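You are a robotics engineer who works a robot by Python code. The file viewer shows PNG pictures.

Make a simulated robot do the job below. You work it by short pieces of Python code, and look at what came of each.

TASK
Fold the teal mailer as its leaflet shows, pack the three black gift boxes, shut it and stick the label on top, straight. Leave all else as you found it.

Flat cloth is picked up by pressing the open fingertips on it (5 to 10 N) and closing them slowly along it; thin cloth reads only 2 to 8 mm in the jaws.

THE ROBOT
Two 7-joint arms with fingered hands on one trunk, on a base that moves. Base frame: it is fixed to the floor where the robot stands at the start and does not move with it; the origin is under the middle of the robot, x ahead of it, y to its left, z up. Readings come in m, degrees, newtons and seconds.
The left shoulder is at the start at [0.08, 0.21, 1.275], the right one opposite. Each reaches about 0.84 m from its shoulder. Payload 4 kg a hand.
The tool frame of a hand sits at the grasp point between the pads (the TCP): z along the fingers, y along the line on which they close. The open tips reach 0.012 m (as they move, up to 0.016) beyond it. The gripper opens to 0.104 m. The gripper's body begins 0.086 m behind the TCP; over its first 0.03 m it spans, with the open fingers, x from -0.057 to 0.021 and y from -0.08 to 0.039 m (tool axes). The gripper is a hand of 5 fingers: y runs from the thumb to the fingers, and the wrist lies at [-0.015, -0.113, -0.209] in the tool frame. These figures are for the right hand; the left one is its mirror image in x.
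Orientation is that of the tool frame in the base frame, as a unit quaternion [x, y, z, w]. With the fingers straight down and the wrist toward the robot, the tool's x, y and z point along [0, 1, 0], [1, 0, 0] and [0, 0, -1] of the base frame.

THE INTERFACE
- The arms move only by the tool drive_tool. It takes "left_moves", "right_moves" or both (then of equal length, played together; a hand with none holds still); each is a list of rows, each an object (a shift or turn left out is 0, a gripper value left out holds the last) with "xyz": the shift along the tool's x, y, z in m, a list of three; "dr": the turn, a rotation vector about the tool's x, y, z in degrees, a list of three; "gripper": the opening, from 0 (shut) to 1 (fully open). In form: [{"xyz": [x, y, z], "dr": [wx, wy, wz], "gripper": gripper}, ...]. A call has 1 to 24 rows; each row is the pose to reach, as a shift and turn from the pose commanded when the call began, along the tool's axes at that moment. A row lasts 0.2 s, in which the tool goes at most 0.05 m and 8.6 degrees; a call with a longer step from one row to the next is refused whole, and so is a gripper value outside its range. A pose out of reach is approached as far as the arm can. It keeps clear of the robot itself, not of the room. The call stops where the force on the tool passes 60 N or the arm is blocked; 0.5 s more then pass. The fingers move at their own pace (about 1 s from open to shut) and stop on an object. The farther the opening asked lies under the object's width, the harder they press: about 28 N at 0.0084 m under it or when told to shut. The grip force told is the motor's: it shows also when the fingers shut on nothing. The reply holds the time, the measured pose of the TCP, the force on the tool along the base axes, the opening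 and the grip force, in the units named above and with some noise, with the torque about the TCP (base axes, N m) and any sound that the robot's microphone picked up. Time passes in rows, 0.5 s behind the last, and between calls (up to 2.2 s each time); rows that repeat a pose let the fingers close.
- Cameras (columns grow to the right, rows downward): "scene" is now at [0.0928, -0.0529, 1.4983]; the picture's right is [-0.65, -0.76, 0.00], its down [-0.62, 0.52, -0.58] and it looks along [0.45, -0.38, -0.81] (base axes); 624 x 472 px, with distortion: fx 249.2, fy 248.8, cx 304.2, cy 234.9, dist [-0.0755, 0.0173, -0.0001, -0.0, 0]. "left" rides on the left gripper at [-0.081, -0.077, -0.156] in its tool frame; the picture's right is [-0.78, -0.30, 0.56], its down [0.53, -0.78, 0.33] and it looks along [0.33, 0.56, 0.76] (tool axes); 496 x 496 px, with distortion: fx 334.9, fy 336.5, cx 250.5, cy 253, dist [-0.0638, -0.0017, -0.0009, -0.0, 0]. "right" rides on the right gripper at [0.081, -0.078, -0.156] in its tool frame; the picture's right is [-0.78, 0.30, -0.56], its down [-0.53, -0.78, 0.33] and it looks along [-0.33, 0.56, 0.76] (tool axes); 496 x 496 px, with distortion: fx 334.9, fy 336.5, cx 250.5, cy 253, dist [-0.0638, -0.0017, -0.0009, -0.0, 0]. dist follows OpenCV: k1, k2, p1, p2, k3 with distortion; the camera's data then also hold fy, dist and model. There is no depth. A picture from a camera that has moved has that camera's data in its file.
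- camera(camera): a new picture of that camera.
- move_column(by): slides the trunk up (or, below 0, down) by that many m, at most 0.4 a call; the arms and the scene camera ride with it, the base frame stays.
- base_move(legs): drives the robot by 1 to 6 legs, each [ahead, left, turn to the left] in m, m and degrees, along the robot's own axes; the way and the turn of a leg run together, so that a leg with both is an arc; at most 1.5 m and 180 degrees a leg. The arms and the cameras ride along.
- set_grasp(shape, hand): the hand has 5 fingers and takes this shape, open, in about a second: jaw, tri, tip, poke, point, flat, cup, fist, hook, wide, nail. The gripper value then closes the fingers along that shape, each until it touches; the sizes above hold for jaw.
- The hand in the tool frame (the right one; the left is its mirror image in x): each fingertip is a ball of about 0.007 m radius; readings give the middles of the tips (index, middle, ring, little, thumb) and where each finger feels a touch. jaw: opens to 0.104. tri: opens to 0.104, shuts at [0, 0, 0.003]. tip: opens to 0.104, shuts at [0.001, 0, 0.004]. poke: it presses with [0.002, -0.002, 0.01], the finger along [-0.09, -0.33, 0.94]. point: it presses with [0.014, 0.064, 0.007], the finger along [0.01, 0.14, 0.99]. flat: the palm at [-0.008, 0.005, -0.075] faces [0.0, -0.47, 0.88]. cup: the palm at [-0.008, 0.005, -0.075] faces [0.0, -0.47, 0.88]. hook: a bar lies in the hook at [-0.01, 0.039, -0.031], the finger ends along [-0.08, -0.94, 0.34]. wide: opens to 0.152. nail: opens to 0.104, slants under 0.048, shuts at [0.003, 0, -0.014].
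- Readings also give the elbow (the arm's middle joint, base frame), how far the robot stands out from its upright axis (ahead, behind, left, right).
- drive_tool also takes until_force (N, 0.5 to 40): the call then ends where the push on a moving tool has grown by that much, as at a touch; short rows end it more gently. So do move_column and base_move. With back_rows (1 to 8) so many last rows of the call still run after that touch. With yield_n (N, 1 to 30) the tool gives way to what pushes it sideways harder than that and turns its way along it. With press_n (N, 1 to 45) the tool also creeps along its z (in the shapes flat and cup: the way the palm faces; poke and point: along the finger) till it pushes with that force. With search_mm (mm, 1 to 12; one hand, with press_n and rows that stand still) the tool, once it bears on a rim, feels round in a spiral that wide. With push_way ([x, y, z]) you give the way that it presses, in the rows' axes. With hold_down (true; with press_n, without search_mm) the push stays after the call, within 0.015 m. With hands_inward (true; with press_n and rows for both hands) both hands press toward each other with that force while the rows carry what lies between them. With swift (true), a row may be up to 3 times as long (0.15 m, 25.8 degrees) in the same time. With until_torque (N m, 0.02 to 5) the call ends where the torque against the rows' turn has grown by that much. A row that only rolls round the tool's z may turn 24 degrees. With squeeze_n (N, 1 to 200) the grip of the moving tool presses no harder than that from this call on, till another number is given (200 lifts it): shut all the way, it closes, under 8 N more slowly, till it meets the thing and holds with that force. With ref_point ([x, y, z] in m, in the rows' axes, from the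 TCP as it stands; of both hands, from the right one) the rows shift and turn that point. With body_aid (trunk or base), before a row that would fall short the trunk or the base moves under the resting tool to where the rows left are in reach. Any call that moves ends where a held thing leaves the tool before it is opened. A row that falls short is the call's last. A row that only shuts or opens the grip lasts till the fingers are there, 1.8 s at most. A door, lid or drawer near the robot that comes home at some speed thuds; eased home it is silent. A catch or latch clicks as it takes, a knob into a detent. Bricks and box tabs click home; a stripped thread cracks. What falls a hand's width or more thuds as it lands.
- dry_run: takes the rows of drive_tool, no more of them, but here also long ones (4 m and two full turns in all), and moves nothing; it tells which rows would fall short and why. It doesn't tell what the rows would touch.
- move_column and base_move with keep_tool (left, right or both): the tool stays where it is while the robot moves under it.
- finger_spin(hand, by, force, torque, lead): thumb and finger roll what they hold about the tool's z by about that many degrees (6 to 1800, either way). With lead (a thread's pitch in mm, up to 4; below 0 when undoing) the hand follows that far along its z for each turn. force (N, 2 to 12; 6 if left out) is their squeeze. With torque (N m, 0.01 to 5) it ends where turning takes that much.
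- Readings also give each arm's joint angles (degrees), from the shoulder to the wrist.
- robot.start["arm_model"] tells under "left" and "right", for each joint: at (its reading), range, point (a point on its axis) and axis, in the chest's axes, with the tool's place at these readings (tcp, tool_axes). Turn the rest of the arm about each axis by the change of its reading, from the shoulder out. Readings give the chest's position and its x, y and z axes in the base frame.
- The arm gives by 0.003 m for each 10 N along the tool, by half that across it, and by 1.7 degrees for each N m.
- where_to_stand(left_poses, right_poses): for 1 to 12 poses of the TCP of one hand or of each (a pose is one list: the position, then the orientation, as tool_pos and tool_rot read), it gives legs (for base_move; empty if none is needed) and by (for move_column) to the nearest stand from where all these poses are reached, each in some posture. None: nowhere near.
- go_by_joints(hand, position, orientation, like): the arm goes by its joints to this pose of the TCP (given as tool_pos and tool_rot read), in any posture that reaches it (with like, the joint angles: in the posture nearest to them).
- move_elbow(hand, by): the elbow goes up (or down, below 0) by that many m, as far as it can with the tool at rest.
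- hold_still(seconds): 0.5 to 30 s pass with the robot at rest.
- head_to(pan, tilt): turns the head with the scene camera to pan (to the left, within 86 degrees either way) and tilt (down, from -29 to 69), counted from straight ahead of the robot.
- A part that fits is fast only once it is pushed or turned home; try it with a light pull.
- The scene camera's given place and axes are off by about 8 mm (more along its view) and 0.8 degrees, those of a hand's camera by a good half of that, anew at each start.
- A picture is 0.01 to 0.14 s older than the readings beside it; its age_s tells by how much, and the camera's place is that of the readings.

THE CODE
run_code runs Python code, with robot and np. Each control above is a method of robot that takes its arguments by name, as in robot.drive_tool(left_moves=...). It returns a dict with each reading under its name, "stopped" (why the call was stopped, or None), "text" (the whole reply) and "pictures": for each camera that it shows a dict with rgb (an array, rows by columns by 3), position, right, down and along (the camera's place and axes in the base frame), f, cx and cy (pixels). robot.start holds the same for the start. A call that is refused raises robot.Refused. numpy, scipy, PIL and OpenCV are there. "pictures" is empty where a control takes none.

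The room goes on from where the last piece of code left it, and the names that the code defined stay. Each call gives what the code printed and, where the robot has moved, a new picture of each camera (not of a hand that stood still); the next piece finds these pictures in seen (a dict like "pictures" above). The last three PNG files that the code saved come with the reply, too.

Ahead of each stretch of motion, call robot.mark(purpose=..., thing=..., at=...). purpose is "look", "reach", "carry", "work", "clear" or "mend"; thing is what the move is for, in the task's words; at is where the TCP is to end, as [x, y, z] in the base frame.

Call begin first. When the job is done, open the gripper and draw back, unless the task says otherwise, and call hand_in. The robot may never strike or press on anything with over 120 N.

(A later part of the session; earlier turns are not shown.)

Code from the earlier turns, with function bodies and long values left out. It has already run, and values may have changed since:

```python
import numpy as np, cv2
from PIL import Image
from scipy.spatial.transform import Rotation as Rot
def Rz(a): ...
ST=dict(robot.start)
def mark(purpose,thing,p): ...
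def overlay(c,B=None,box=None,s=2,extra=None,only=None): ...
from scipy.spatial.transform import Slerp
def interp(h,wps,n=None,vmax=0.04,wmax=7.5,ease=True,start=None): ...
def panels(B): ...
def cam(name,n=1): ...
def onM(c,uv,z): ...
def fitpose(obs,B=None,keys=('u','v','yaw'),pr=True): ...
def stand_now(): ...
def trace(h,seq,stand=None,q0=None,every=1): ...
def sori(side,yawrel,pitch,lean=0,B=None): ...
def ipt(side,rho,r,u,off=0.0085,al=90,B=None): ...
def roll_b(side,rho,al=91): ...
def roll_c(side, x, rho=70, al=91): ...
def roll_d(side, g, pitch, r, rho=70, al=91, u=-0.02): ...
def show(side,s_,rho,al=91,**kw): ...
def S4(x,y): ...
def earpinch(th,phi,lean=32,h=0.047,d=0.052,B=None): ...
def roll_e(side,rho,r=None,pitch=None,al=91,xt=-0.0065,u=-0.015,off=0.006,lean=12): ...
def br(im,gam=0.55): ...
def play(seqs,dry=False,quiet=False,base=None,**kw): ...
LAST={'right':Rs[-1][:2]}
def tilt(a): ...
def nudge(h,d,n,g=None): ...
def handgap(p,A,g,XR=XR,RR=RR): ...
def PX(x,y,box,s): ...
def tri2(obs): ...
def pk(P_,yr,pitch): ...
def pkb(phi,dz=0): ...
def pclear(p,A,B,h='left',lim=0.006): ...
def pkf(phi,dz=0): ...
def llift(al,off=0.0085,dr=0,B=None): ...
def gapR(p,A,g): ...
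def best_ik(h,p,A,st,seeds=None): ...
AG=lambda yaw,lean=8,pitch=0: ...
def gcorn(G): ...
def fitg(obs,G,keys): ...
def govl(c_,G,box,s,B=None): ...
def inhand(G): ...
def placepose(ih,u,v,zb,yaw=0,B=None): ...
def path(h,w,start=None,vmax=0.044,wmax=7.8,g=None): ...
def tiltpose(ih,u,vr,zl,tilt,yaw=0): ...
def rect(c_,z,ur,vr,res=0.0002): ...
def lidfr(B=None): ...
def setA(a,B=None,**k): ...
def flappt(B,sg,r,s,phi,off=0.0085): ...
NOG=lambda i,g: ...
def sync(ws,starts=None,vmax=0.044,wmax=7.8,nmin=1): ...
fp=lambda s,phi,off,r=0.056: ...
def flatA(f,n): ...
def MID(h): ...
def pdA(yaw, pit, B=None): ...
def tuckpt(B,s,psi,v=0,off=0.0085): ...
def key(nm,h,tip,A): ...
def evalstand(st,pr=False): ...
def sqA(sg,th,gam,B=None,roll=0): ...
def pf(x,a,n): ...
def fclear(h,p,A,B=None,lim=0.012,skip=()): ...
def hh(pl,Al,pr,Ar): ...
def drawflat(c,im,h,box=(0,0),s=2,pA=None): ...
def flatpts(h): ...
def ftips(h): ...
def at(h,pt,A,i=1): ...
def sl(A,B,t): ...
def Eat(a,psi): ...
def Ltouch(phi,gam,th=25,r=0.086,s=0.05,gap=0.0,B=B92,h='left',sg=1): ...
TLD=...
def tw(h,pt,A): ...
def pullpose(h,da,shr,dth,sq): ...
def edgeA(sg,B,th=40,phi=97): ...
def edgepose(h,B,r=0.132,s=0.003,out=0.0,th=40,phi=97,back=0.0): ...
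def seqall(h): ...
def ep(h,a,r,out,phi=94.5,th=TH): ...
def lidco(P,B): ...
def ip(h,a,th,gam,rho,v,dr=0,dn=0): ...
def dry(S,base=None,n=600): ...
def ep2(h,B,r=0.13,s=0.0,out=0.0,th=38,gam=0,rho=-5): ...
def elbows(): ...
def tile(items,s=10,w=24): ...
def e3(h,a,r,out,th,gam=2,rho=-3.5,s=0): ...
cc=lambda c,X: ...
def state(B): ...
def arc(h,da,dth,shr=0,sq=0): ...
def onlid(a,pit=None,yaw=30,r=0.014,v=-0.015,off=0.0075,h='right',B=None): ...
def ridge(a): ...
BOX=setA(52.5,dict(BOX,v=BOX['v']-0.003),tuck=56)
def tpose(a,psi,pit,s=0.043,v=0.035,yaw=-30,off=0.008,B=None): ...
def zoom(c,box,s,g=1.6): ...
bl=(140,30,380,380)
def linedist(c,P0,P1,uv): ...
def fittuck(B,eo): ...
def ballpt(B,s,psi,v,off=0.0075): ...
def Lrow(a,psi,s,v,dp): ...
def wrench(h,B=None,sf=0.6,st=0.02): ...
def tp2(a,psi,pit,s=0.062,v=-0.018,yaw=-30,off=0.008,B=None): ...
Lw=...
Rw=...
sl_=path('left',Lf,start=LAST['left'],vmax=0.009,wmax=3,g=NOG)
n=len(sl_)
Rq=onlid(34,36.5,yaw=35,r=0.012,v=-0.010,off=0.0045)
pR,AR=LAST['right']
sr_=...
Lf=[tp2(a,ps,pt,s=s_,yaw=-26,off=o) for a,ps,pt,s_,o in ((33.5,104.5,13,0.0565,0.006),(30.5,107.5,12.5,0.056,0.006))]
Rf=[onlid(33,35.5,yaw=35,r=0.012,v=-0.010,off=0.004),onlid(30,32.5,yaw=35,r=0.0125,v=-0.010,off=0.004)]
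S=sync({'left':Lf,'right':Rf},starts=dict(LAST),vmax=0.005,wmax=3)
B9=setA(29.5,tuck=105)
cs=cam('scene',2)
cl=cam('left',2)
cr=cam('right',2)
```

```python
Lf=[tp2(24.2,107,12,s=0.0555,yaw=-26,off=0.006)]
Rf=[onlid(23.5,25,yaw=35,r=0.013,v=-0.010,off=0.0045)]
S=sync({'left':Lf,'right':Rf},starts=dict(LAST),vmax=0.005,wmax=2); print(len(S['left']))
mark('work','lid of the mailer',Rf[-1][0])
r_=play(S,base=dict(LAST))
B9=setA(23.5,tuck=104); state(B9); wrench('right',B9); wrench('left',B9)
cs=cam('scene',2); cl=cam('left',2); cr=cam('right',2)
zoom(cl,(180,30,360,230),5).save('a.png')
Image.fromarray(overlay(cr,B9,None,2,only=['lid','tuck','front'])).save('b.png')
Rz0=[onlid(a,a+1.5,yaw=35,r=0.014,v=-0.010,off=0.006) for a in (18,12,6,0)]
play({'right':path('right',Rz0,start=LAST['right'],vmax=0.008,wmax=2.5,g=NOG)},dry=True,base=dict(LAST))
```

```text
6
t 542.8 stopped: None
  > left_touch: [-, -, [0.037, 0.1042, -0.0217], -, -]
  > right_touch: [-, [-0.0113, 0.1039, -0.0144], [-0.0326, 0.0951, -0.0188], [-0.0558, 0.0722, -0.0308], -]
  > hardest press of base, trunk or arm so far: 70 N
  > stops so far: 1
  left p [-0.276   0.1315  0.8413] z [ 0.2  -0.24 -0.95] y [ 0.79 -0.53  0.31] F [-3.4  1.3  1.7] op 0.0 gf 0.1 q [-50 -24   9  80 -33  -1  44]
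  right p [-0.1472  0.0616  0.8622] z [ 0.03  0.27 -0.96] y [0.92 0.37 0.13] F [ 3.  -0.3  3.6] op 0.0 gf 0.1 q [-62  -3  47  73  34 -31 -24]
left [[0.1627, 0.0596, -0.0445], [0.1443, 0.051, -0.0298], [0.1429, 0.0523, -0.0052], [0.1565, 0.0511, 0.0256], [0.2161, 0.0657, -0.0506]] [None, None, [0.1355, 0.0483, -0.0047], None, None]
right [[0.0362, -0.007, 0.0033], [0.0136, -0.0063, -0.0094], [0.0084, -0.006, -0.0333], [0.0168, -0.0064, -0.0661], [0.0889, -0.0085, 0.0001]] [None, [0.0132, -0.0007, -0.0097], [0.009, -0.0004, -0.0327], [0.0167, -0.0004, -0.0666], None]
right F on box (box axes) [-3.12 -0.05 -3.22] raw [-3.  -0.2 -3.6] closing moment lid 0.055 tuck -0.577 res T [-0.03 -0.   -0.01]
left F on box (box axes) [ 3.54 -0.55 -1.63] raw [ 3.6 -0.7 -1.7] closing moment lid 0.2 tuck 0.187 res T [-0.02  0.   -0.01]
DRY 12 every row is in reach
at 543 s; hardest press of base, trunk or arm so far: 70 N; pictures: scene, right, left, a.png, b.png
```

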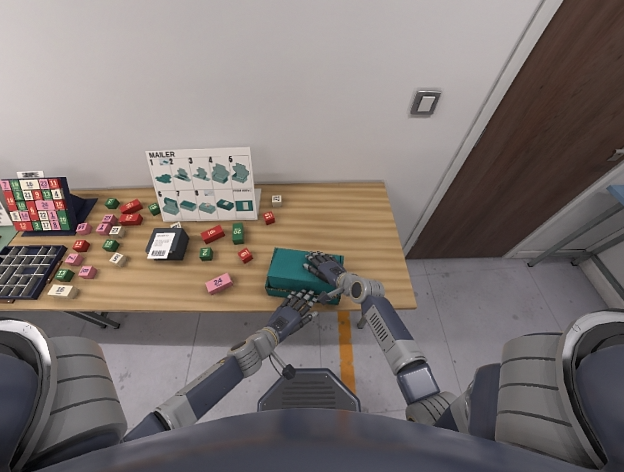

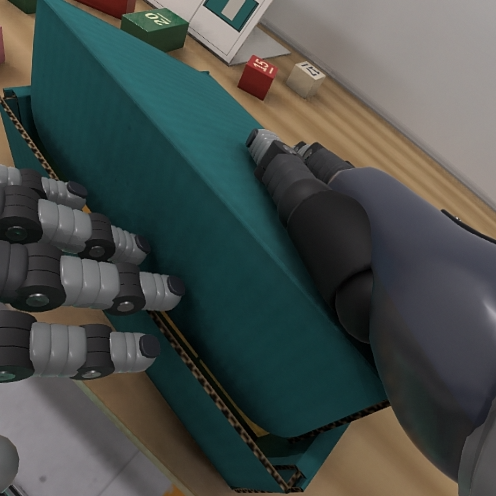

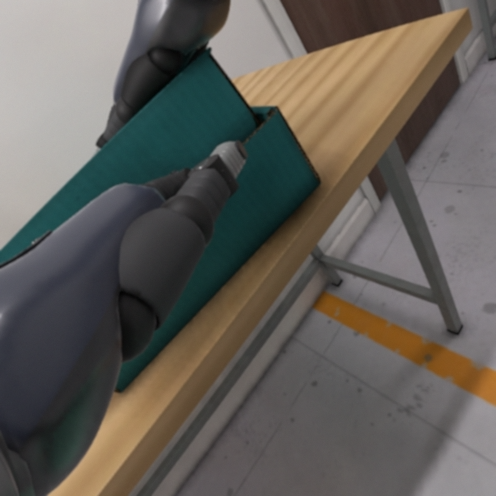

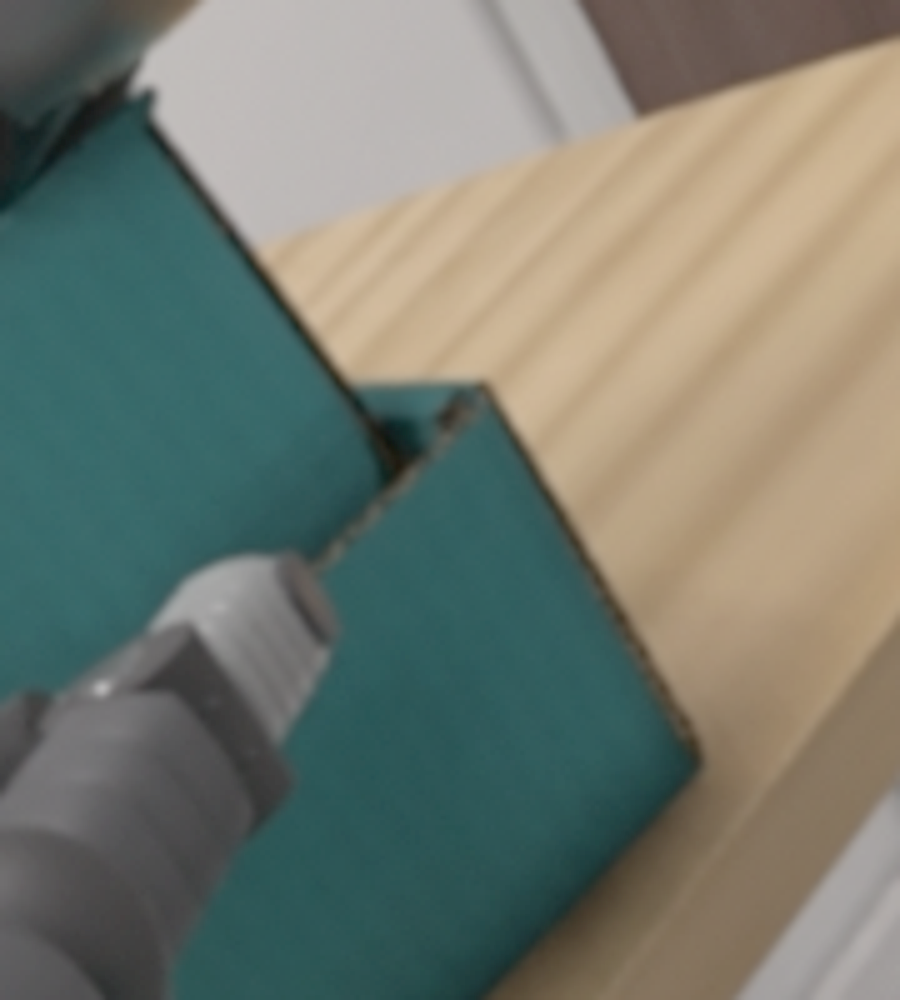

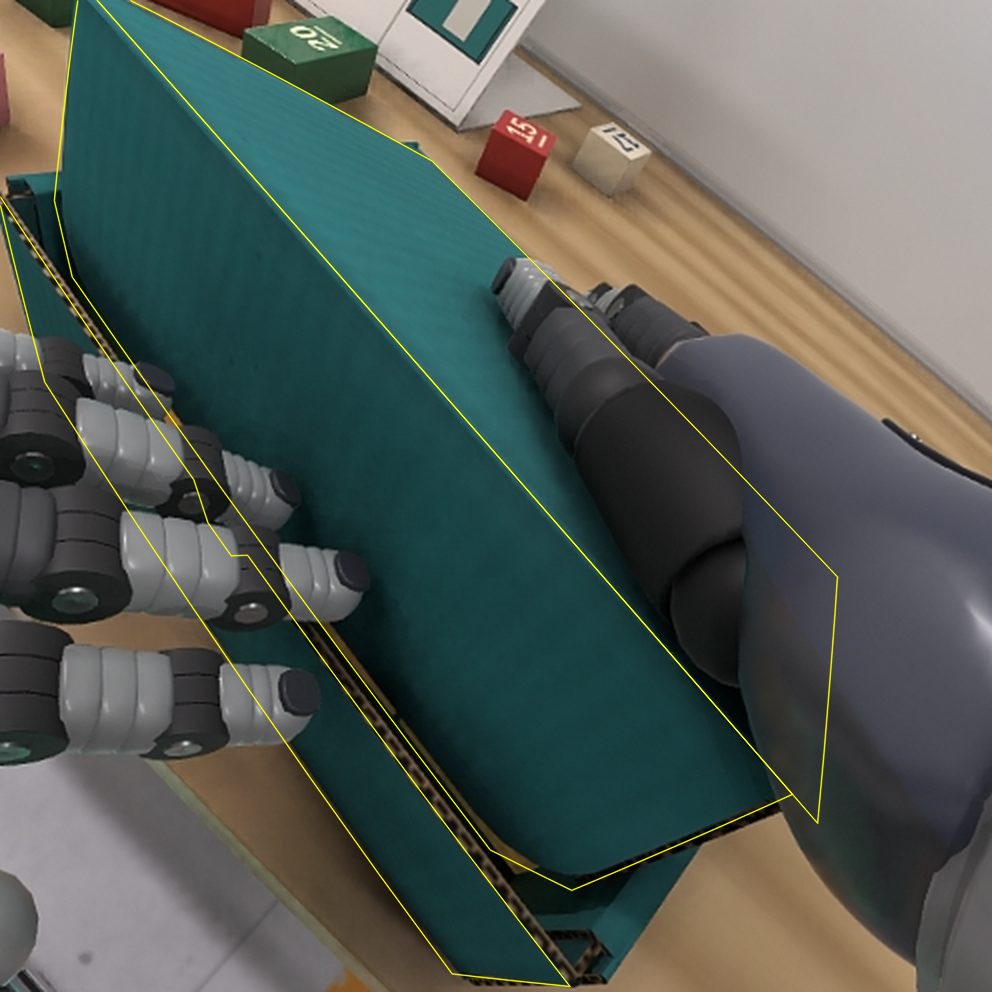

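```python
pL,AL=LAST['left']; ub=Rz(BOX['yaw'])@[1,0,0]; vb=Rz(BOX['yaw'])@[0,1,0]
Rf=[onlid(a,pt,yaw=35,r=0.014,v=-0.010,off=o) for a,pt,o in ((22,22.8,0.006),(19,20,0.007),(12,13,0.007),(5,6,0.007))]
sr_=path('right',Rf,start=LAST['right'],vmax=0.007,wmax=2.2,g=NOG); n=len(sr_); print(n)
AL2=pdA(-26,22)
Lf=[(pL-0.012*ub+[0,0,0.004],AL),(pL-0.035*ub+0.02*vb+[0,0,0.03],pdA(-26,16)),(pL-0.05*ub+0.07*vb+[0,0,0.075],AL2)]
sl_=[(pL,AL,None)]*2+[(p,A,None) for p,A,g in interp('left',Lf,n-2,0.02,7.5,True,(pL,AL))]
print([hh(l[0],l[1],r[0],r[1])[0] for l,r in zip(sl_,sr_)],[np.round(np.linalg.norm(a[0]-b[0]),3) for a,b in zip(sl_,sl_[1:])])
mark('work','lid of the mailer',Rf[-1][0])
r_=play({'left':sl_,'right':sr_},base=dict(LAST))
B9=setA(5,tuck=95); state(B9); wrench('right',B9); print(elbows())
cs=cam('scene',2); cl=cam('left',2); cr=cam('right',2)
Image.fromarray(overlay(cl,B9,None,2,only=['lid','front'])).save('a.png')
Image.fromarray(overlay(cr,B9,None,2,only=['lid','front'])).save('b.png')
zoom(cs,(240,230,380,320),8).save('c.png')
```

```text
11
[54, 51, 50, 49, 50, 37, 30, 29, 36, 49, 57] [np.float64(0.0), np.float64(0.009), np.float64(0.014), np.float64(0.016), np.float64(0.016), np.float64(0.014), np.float64(0.015), np.float64(0.015), np.float64(0.016), np.float64(0.007)]
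t 545.4 stopped: stopped in row 10 (right hand): the force on the tool passed its limit at 63 N (the readings are from after the stop); the commanded pose is now the measured one
  > right_touch: [-, -, -, -, [0.0103, -0.0261, -0.0832]]
  > hardest press of base, trunk or arm so far: 70 N
  > stops so far: 2, the hardest at 63 N
  > stopped in row 10 (right hand): the force on the tool passed its limit at 63 N (the readings are from after the stop); the commanded pose is now the measured one
  left p [-0.31    0.1739  0.8887] z [ 0.09 -0.22 -0.97] y [ 0.82 -0.53  0.2 ] F [ 0.2 -0.   0.3] op 0.0 gf 0.0 q [-71 -39  17  97 -23 -13  51]
  right p [-0.1292  0.0587  0.8546] z [ 0.2   0.26 -0.94] y [0.89 0.35 0.28] F [ 1.  -0.9  3.8] op 0.0 gf 0.2 q [-65  -4  47  68  49 -16 -41]
left [[0.2114, -0.0305, -0.008], [0.1912, -0.0305, 0.0069], [0.1904, -0.0307, 0.0303], [0.2024, -0.0356, 0.0623], [0.2623, -0.0479, -0.0141]] [None, None, [0.1821, -0.0292, 0.032], None, None]
right [[0.0217, -0.0246, -0.0008], [0.0002, -0.0205, -0.0116], [-0.0038, -0.0203, -0.0362], [0.0025, -0.0203, -0.0687], [0.0749, -0.0345, -0.0029]] [None, None, None, None, [0.1317, -0.0352, -0.0781]]
right F on box (box axes) [-1.54  0.15 -4.25] raw [-1.1  0.7 -3.8] closing moment lid 0.616 tuck -0.041 res T [ 0.01 -0.   -0.01]
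[[0.005, 0.402, -0.218], [0.052, -0.235, -0.295]]
at 545 s; hardest force stop 63 N; hardest press of base, trunk or arm so far: 70 N; pictures: scene, right, left, a.png, b.png, c.png
```

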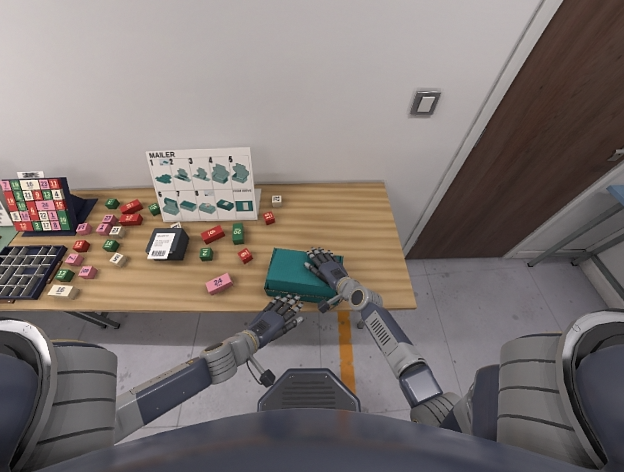

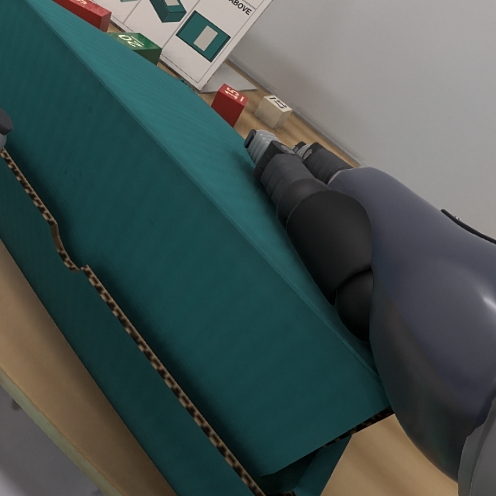

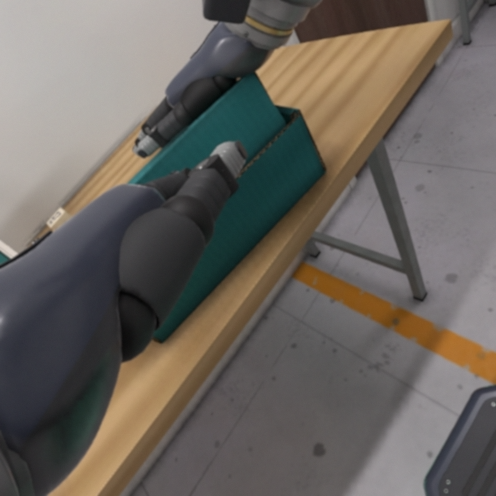

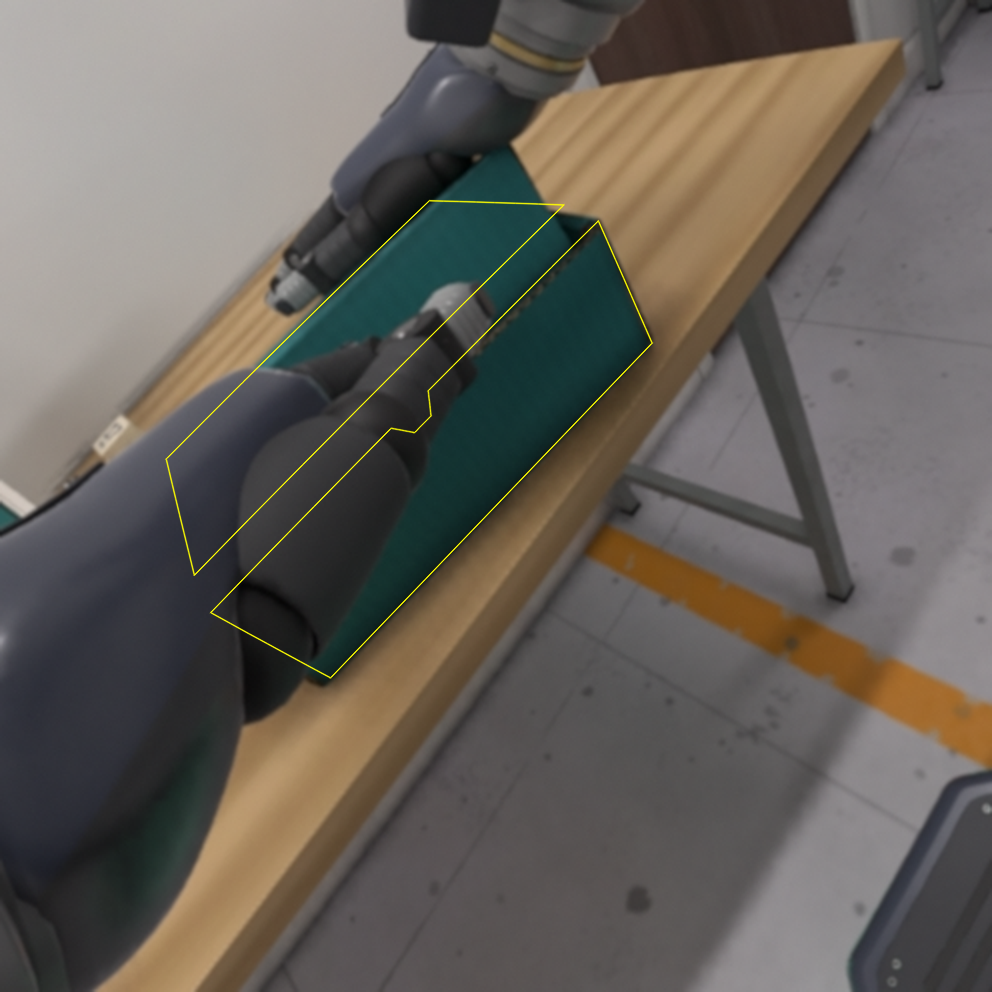

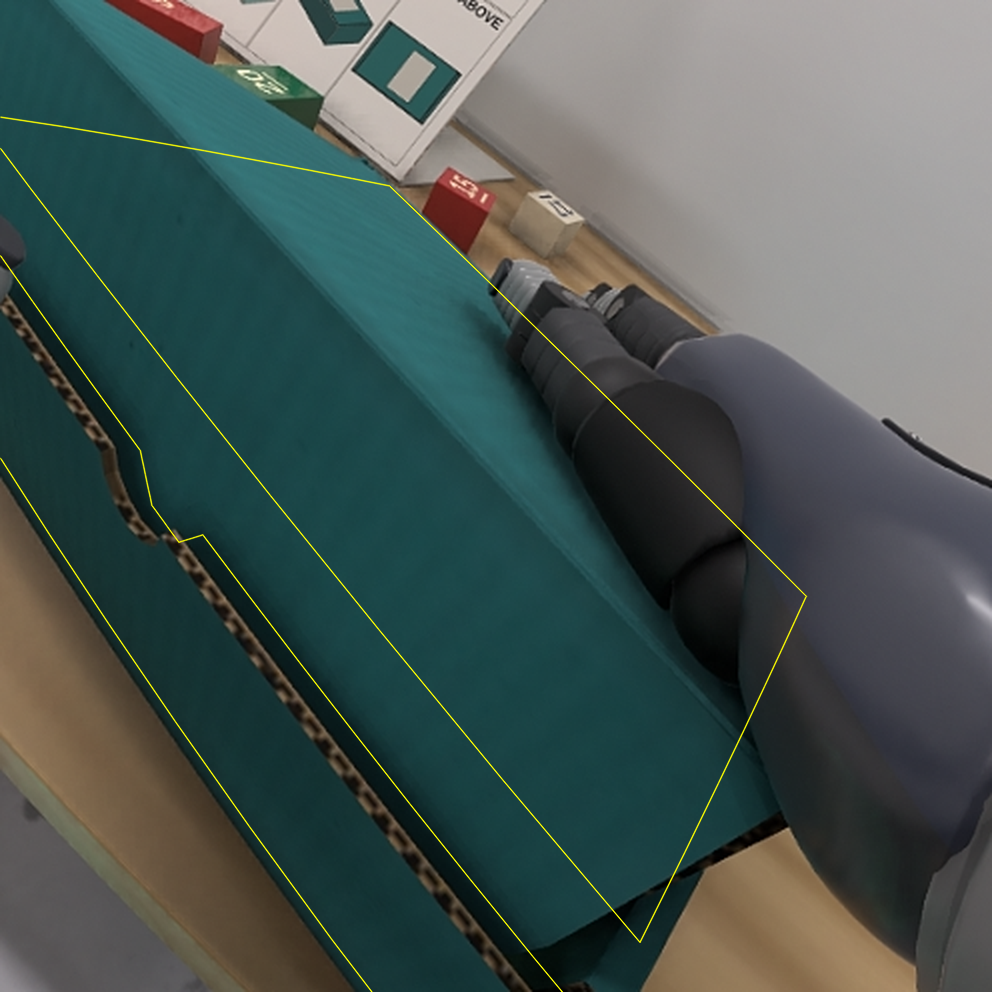

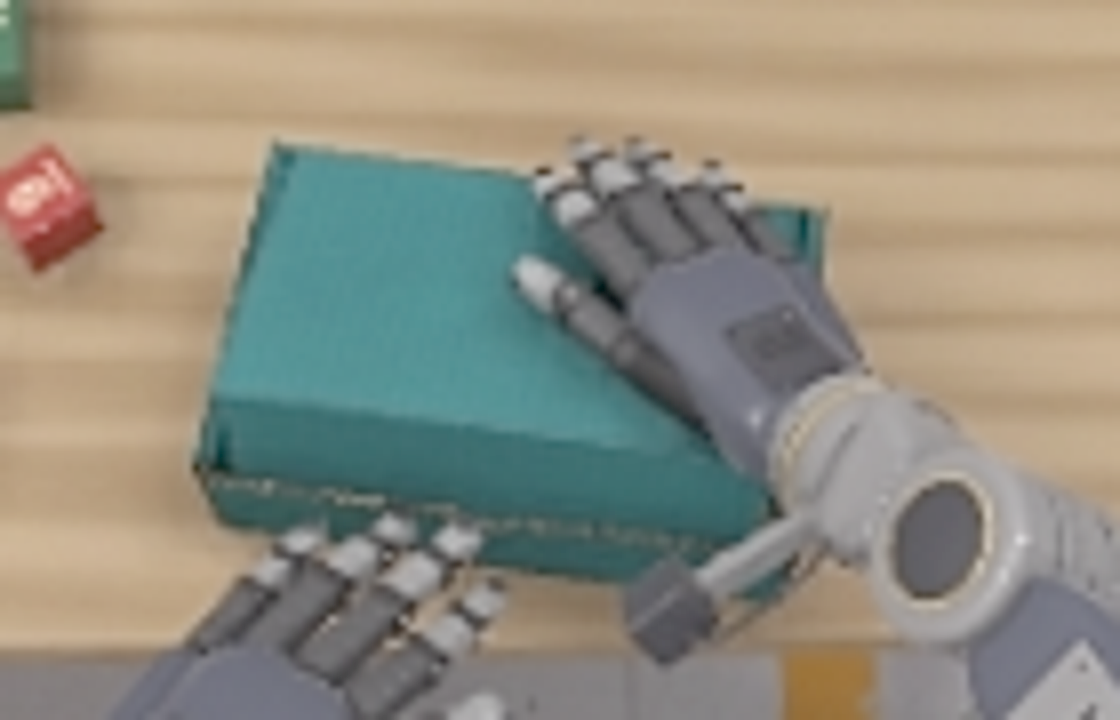

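```python
zoom(cl,(180,30,360,230),5).save('a.png')
zoom(cr,(200,330,420,496),4.5,2.2).save('b.png')
zoom(cr,(0,0,260,300),3.5,1.8).save('c.png')
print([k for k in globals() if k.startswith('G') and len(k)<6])
for k in ('G1','G2','G3','GF','GS'):
    if k in globals(): print(k,globals()[k])
print(lidco(panels(BOX)['fr'],BOX))
```

```text
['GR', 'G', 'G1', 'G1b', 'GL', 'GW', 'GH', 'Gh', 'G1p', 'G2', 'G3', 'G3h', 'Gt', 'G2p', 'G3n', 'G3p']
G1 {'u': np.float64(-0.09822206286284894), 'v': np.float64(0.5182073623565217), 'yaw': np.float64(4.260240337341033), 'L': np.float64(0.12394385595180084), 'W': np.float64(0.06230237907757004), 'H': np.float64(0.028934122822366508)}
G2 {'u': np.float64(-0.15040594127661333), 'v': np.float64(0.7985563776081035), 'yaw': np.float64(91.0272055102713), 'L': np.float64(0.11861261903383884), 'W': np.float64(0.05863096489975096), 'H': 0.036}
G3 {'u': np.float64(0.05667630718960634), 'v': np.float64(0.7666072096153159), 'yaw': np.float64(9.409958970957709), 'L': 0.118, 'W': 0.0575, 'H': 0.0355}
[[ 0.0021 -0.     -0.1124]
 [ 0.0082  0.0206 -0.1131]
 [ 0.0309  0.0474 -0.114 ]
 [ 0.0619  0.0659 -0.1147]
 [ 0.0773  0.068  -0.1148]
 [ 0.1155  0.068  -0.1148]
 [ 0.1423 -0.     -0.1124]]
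at 545 s; hardest press of base, trunk or arm so far: 70 N; pictures: a.png, b.png, c.png
```

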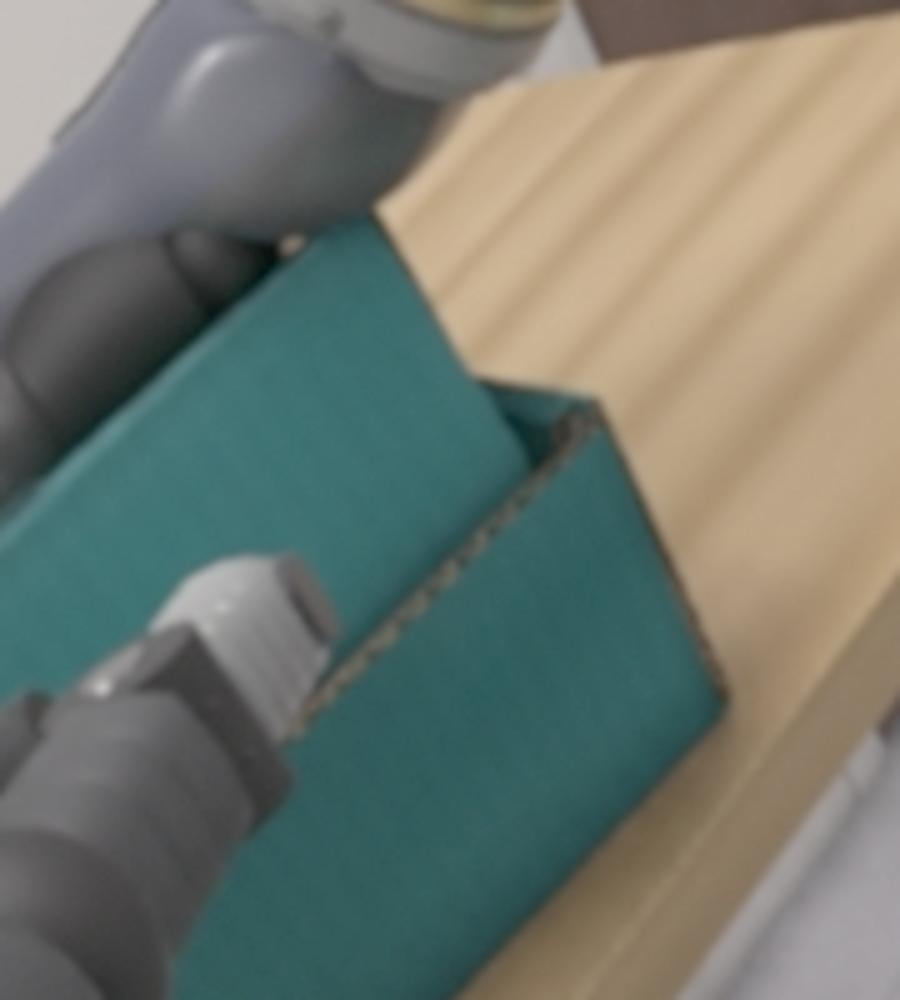

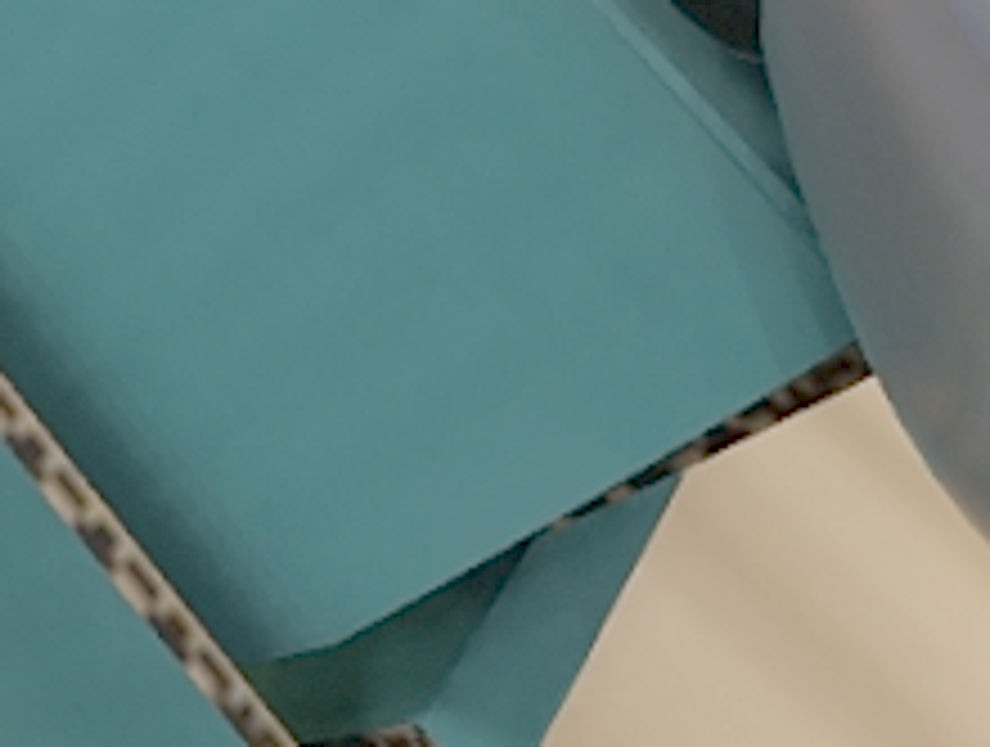

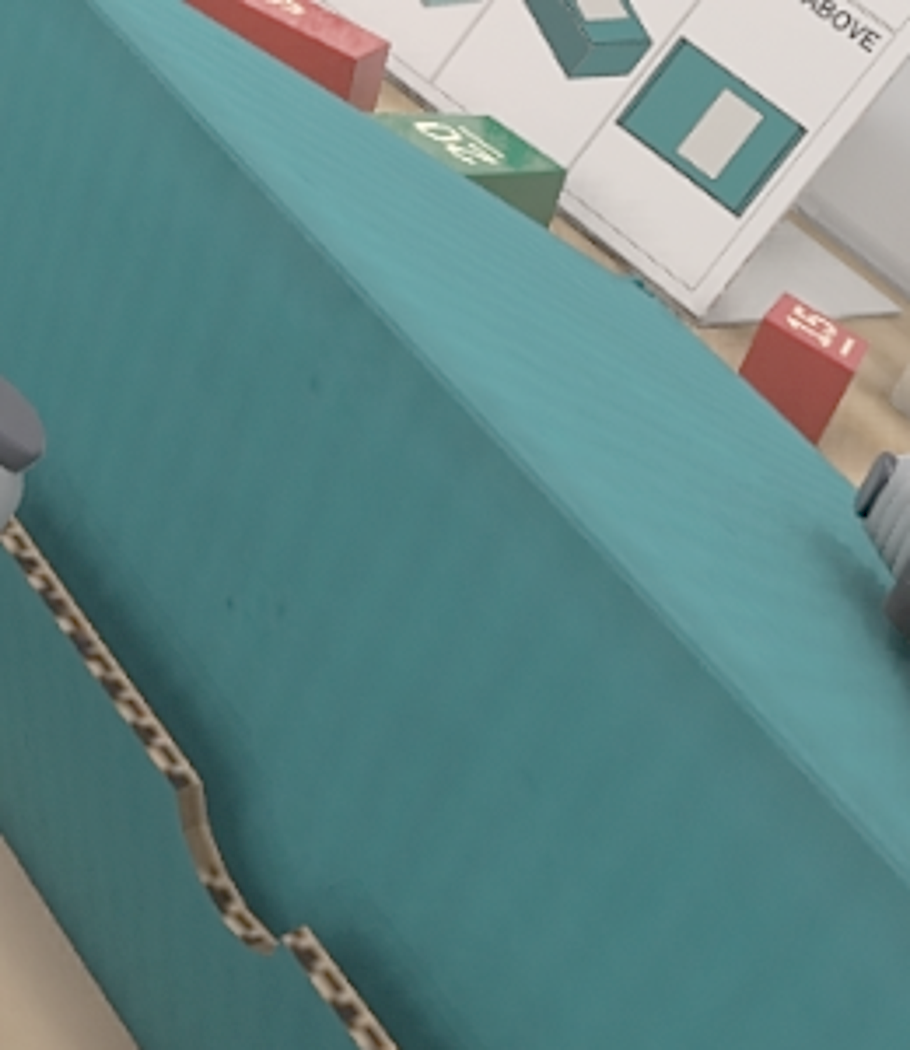

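```python
b5=(180,30,360,230)
obs=[(cl,PX(729,705,b5,5),'front',0),(cl,PX(600,410,b5,5),'front',7),(cl,np.array([162.5,343.5]),'front',1),(cl,PX(376,208,b5,5),'tuck',0),
     (cs,PX(277,140,(240,230),8),'ol',2),(cs,PX(828,210,(240,230),8),'orr',2),(cs,PX(195,466,(240,230),8),'front',2),(cs,PX(208,396,(240,230),8),'lid',2),
     (cr,PX(640,279,(0,0),3.5),'back',2),(cr,PX(198,775,(0,0),3.5),'front',3),(cr,PX(296,930,(0,0),3.5),'front',6)]
Bf=fitpose(obs,setA(18,tuck=100),('u','v','yaw','lid','front'))
print('a',180-Bf['back']-Bf['lid'])
Image.fromarray(overlay(cr,Bf,None,2,only=['lid','front','tuck'])).save('b.png')
# rebuild the left camera of t=529.3
pn=np.array(ST['left_tool_pos']); Rn=Rot.from_quat(ST['left_tool_rot']).as_matrix()
def recam(c,pn,Rn,po,Ro):
    D=Ro@Rn.T; o=dict(c); o['position']=po+D@(np.array(c['position'])-pn)
    for k in ('right','down','along'): o[k]=D@np.array(c[k])
    return o
co=recam(cl,pn,Rn,np.array([0.3392,-0.1382,0.9172]),Rot.from_quat([0.923,0.365,-0.051,0.112]).as_matrix())
Bo=fitpose([(co,PX(748,540,bl,3.5),'front',0),(co,PX(192,1150,bl,3.5),'front',1),(co,PX(686,352,bl,3.5),'front',7),(co,PX(408,645,bl,3.5),'front',6),(co,PX(342,715,bl,3.5),'front',3)],dict(Bf,u=-0.1203,v=0.1071,yaw=-4.3,front=86.8))
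def boxco(P,B): return np.round((np.atleast_2d(P)-[B['u'],B['v'],0])@Rz(B['yaw']),4)
for nm,pts in dict(G1edge=[(513,422),(585,446)],G1r=[(497,436),(578,456)],G1l=[(395,540),(470,565)],G2r=[(365,557),(440,592)],G2l=[(268,677),(335,712)],G3r=[(222,778),(250,795)]).items():
    print(nm,[boxco(onM(co,PX(x,y,bl,3.5),0.838),Bo)[0].tolist() for x,y in pts])
for k in ('ir','il','orr','slot0','slot1','slot2','slot3'): print(k,boxco(panels(Bo)[k],Bo).tolist())
print('wall top inner',[boxco(onM(co,PX(x,y,bl,3.5),0.882),Bo)[0].tolist() for x,y in ((590,342),(652,362))])
```

```text
{'u': np.float64(-0.1136), 'v': np.float64(0.1096), 'yaw': np.float64(-9.1102), 'lid': np.float64(71.967), 'front': np.float64(86.403)} res [ 0.5  3.2 -0.4  1.1  1.6 -0.3 -1.7  1.  -0.5  0.8 -0.9  0.8  0.1  1.4
 -0.3 -0.3  0.2  5.2 -1.1  1.2  2.  -0.4]
a 18.786519691012714
{'u': np.float64(-0.1228), 'v': np.float64(0.108), 'yaw': np.float64(-4.3095)} res [-0.3  3.4  3.2 -0.2  0.6 -0.8 -1.   0.4 -0.3 -0.4]
G1edge [[0.0064, -0.1128, 0.838], [-0.0285, -0.1125, 0.838]]
G1r [[0.0073, -0.1057, 0.838], [-0.0293, -0.1082, 0.838]]
G1l [[0.0076, -0.0557, 0.838], [-0.028, -0.0589, 0.838]]
G2r [[0.0128, -0.0456, 0.838], [-0.0266, -0.0466, 0.838]]
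G2l [[0.0055, 0.0059, 0.838], [-0.0296, 0.0028, 0.838]]
G3r [[-0.0128, 0.0396, 0.838], [-0.0276, 0.0379, 0.838]]
ir [[-0.0732, -0.1165, 0.8809], [0.0732, -0.1165, 0.8809], [0.0711, -0.1165, 0.8046], [-0.0711, -0.1165, 0.8046]]
il [[-0.0732, 0.1165, 0.8809], [0.0732, 0.1165, 0.8809], [0.0711, 0.1165, 0.8046], [-0.0711, 0.1165, 0.8046]]
orr [[-0.0773, -0.1227, 0.8025], [0.0773, -0.1227, 0.8025], [0.0773, -0.1227, 0.8809], [-0.0773, -0.1227, 0.8809]]
slot0 [[0.0242, 0.1144, 0.8025], [0.0557, 0.1144, 0.8025], [0.0557, 0.1196, 0.8025], [0.0242, 0.1196, 0.8025]]
slot1 [[0.0242, -0.1144, 0.8025], [0.0557, -0.1144, 0.8025], [0.0557, -0.1196, 0.8025], [0.0242, -0.1196, 0.8025]]
slot2 [[-0.0242, 0.1144, 0.8025], [-0.0557, 0.1144, 0.8025], [-0.0557, 0.1196, 0.8025], [-0.0242, 0.1196, 0.8025]]
slot3 [[-0.0242, -0.1144, 0.8025], [-0.0557, -0.1144, 0.8025], [-0.0557, -0.1196, 0.8025], [-0.0242, -0.1196, 0.8025]]
wall top inner [[-0.0508, -0.1135, 0.882], [-0.0754, -0.1117, 0.882]]
at 545 s; hardest press of base, trunk or arm so far: 70 N; pictures: b.png
```

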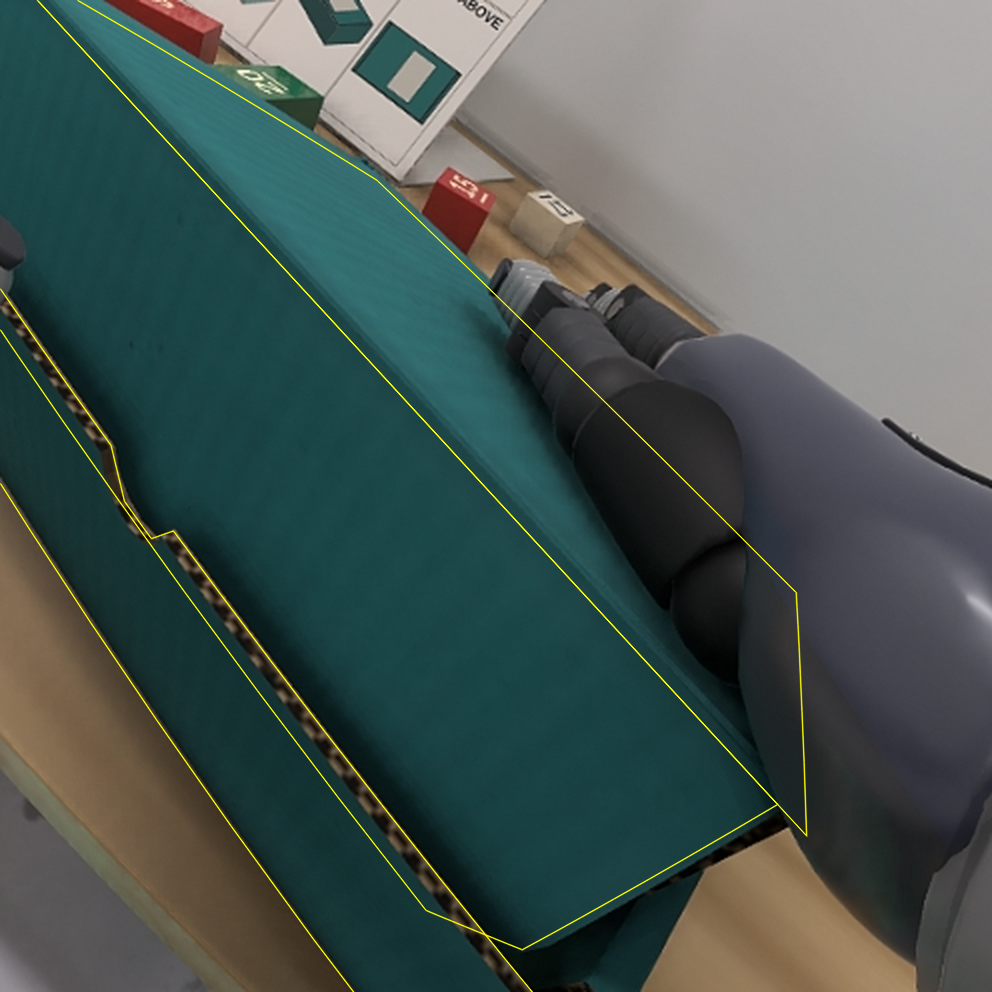

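```python
BOX.update(u=-0.1115,v=0.107,yaw=-9.0,front=86.0); BOX.update(setA(18.7,tuck=98,fl=88,fr=88))
def boxpt(u,v,z,B=None):
    B=BOX if B is None else B
    return np.array([B['u'],B['v'],0])+Rz(B['yaw'])@[u,v,z]
def gpose(u,v,yaw,pit,dz=0.0075,h='left'):
    A=pdA(yaw,pit); return boxpt(u,v,0.838+dz)-A@TLD[h][1],A
for a in (45,50,55):
  for yaw in (-20,-35):
    for u,pit in ((0.0,32),(-0.015,37),(-0.03,44)):
        p,A=gpose(u,-0.082,yaw,pit); Bx=setA(a,tuck=62)
        r=onlid(a,a+1.5,yaw=35,r=0.03,v=-0.010,off=0.009)
        print(a,yaw,u,pit,fclear('left',p,A,Bx,0.016,skip=('floor',)),hh(p,A,*r),best_ik('left',p,A,stand_now(),seeds=[[-70,-30,20,95,-15,-25,45]]))
p,A=gpose(-0.015,-0.082,-28,37); print(boxco(p+TLD['left']@A.T,BOX))
for a in (35,45,50,55):
    r=onlid(a,a+1.5,yaw=35,r=0.02,v=-0.010,off=0.009); print(a); trace('right',[r+(None,)],q0=[-57,6,53,75,27,-51,-23])
```

```text
45 -20 0.0 32 {'front': ('th', 5), 'tuck': ('palm', 5), 'orr': ('th', 0), 'ir': ('th', -5), 'table': ('mid_t', 34)} (71, 'palm', 'th') (42, [-65, -1, 27, 71, 4, -35, 12])
45 -20 -0.015 37 {'front': ('th', 2), 'tuck': ('palm', 3), 'orr': ('th', 3), 'ir': ('th', -1), 'table': ('mid_t', 34)} (75, 'palm', 'th') (42, [-65, -1, 27, 75, 7, -42, 12])
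45 -20 -0.03 44 {'front': ('th', 5), 'tuck': ('palm', -1), 'orr': ('th', 9), 'ir': ('th', 9), 'table': ('mid_t', 35)} (63, 'wrist', 'cam') (44, [-63, 0, 27, 77, 10, -52, 10])
45 -35 0.0 32 {'front': ('th', 4), 'tuck': ('wrist', -5), 'ir': ('th', 15), 'table': ('ring_t', 32)} (65, 'palm', 'th') (53, [-54, 2, 33, 65, 40, -41, -38])
45 -35 -0.015 37 {'front': ('th', 2), 'tuck': ('palm', -3), 'ir': ('idx_t', 15), 'table': ('ring_t', 32)} (69, 'palm', 'th') (52, [-55, 1, 34, 69, 37, -46, -31])
45 -35 -0.03 44 {'front': ('idx_t', 9), 'tuck': ('palm', -6), 'ir': ('idx_t', 15), 'table': ('ring_t', 32)} (72, 'palm', 'th') (54, [-53, 2, 33, 71, 33, -55, -25])
50 -20 0.0 32 {'front': ('th', 5), 'orr': ('th', 0), 'ir': ('th', -5), 'table': ('mid_t', 34)} (78, 'ring_t', 'lit_t') (42, [-65, -1, 27, 71, 4, -35, 12])
50 -20 -0.015 37 {'front': ('th', 2), 'orr': ('th', 3), 'ir': ('th', -1), 'table': ('mid_t', 34)} (85, 'palm', 'th') (42, [-65, -1, 27, 75, 7, -42, 12])
50 -20 -0.03 44 {'front': ('th', 5), 'tuck': ('palm', 12), 'orr': ('th', 9), 'ir': ('th', 9), 'table': ('mid_t', 35)} (83, 'wrist', 'cam') (44, [-63, 0, 27, 77, 10, -52, 10])
50 -35 0.0 32 {'front': ('th', 4), 'tuck': ('wrist', 7), 'ir': ('th', 15), 'table': ('ring_t', 32)} (74, 'palm', 'th') (53, [-54, 2, 33, 65, 40, -41, -38])
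50 -35 -0.015 37 {'front': ('th', 2), 'tuck': ('wrist', 8), 'ir': ('idx_t', 15), 'table': ('ring_t', 32)} (79, 'palm', 'th') (52, [-55, 1, 34, 69, 37, -46, -31])
50 -35 -0.03 44 {'front': ('idx_t', 9), 'tuck': ('wrist', 6), 'ir': ('idx_t', 15), 'table': ('ring_t', 32)} (81, 'palm', 'th') (54, [-53, 2, 33, 71, 33, -55, -25])
55 -20 0.0 32 {'front': ('th', 5), 'orr': ('th', 0), 'ir': ('th', -5), 'table': ('mid_t', 34)} (81, 'ring_t', 'lit_t') (42, [-65, -1, 27, 71, 4, -35, 12])
55 -20 -0.015 37 {'front': ('th', 2), 'orr': ('th', 3), 'ir': ('th', -1), 'table': ('mid_t', 34)} (92, 'ring_t', 'lit_t') (42, [-65, -1, 27, 75, 7, -42, 12])
55 -20 -0.03 44 {'front': ('th', 5), 'orr': ('th', 9), 'ir': ('th', 9), 'table': ('mid_t', 35)} (97, 'palm', 'th') (44, [-63, 0, 27, 77, 10, -52, 10])
55 -35 0.0 32 {'front': ('th', 4), 'ir': ('th', 15), 'table': ('ring_t', 32)} (77, 'ring_t', 'ring_t') (53, [-54, 2, 33, 65, 40, -41, -38])
55 -35 -0.015 37 {'front': ('th', 2), 'ir': ('idx_t', 15), 'table': ('ring_t', 32)} (88, 'palm', 'th') (52, [-55, 1, 34, 69, 37, -46, -31])
55 -35 -0.03 44 {'front': ('idx_t', 9), 'tuck': ('wrist', 16), 'ir': ('idx_t', 15), 'table': ('ring_t', 32)} (90, 'palm', 'th') (54, [-53, 2, 33, 71, 33, -55, -25])
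[[-0.0323 -0.0971  0.8574]
 [-0.015  -0.082   0.8455]
 [-0.0145 -0.0588  0.8436]
 [-0.0229 -0.0265  0.8516]
 [-0.0734 -0.1012  0.89  ]]
35
0 [-58   5  52  77  27 -53 -21] 0.0 0.0 elb [-0.52 -0.09  1.12] wr [-0.22 -0.05  1.09]
45
0 [-50  14  53  74  20 -68 -21] 0.0 0.0 elb [-0.48 -0.05  1.13] wr [-0.18 -0.06  1.11]
50
0 [-45  19  52  72  17 -75 -20] 0.0 0.0 elb [-0.46 -0.03  1.13] wr [-0.16 -0.06  1.12]
55
0 [-40  23  51  69  14 -80 -20] 0.0 0.0 elb [-0.44 -0.02  1.14] wr [-0.14 -0.07  1.13]
at 545 s; hardest press of base, trunk or arm so far: 70 N; pictures: none, as the robot has not moved
```

```python
Rw=[onlid(18.7,24,yaw=35,r=0.011,v=-0.010,off=0.018),onlid(18.7,35.5,yaw=35,r=0.012,v=-0.010,off=0.0085)]
Lw=[tp2(18.7,98,15,s=0.030,v=0.005,yaw=-26,off=0.028),tp2(18.7,98,13,s=0.038,v=-0.018,yaw=-26,off=0.014)]
S=sync({'left':Lw,'right':Rw},vmax=0.02,wmax=5); print(len(S['left']))
print([hh(l[0],l[1],r[0],r[1])[0] for l,r in zip(S['left'],S['right'])])
print([fclear('left',l[0],l[1],BOX,0.012) for l in S['left']]); print([fclear('right',l[0],l[1],BOX,0.006) for l in S['right']])
mark('mend','lid of the mailer',Rw[-1][0])
r_=play(S)
state(BOX); wrench('right'); print(elbows())
cs=cam('scene',2); cl=cam('left',2); cr=cam('right',2)
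Image.fromarray(overlay(cl,BOX,None,2,only=['lid','front','tuck'])).save('a.png')
Image.fromarray(overlay(cr,BOX,None,2,only=['lid','front','tuck'])).save('b.png')
Image.fromarray(overlay(cs,BOX,(240,210,380,320),7,only=['lid','front'])).save('c.png')
```

```text
6
[58, 76, 78, 80, 82, 83]
[{}, {}, {}, {'front': ('ring_t', 12)}, {'front': ('mid_t', 5), 'tuck': ('ring_t', 9)}, {'front': ('mid_t', 3), 'tuck': ('ring_t', 6)}]
[{'lid': ('lit_t', 6)}, {'lid': ('ring_t', 5)}, {'back': ('ring_t', 5), 'lid': ('ring_t', 2)}, {'back': ('ring_t', 4), 'lid': ('ring_t', -1)}, {'back': ('ring_t', 3), 'lid': ('ring_t', -5)}, {'back': ('ring_t', 2), 'lid': ('ring_t', -7)}]
t 547.3 stopped: None
  > hardest press of base, trunk or arm so far: 70 N
  > stops so far: 2, the hardest at 63 N
  left p [-0.2914  0.1331  0.8463] z [ 0.17 -0.24 -0.96] y [ 0.81 -0.52  0.28] F [-0.3  0.4  0.9] op 0.0 gf 0.1 q [-51 -27   8  83 -34  -4  47]
  right p [-0.1504  0.0644  0.8808] z [-0.13  0.3  -0.94] y [ 0.93  0.36 -0.01] F [0.6 0.5 0.2] op 0.0 gf 0.0 q [-57   3  48  76  29 -47 -21]
left [[0.1799, 0.0474, -0.0452], [0.1607, 0.041, -0.0304], [0.16, 0.0406, -0.0069], [0.1729, 0.0398, 0.0251], [0.2336, 0.047, -0.0513]] [None, None, [0.1516, 0.0394, -0.0052], None, None]
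right [[0.0343, -0.0158, 0.0021], [0.0132, -0.0099, -0.0086], [0.009, -0.0096, -0.0332], [0.0149, -0.0107, -0.0658], [0.0862, -0.0318, 0.0003]] [None, None, None, None, [0.1419, -0.0388, -0.0759]]
right F on box (box axes) [ 0.17 -0.11  0.06] raw [-0.5 -0.6 -0.2] closing moment lid -0.021 tuck -0.004 res T [-0.01  0.01  0.  ]
[[-0.021, 0.327, -0.259], [0.067, -0.197, -0.301]]
at 547 s; hardest press of base, trunk or arm so far: 70 N; pictures: scene, right, left, a.png, b.png, c.png
```

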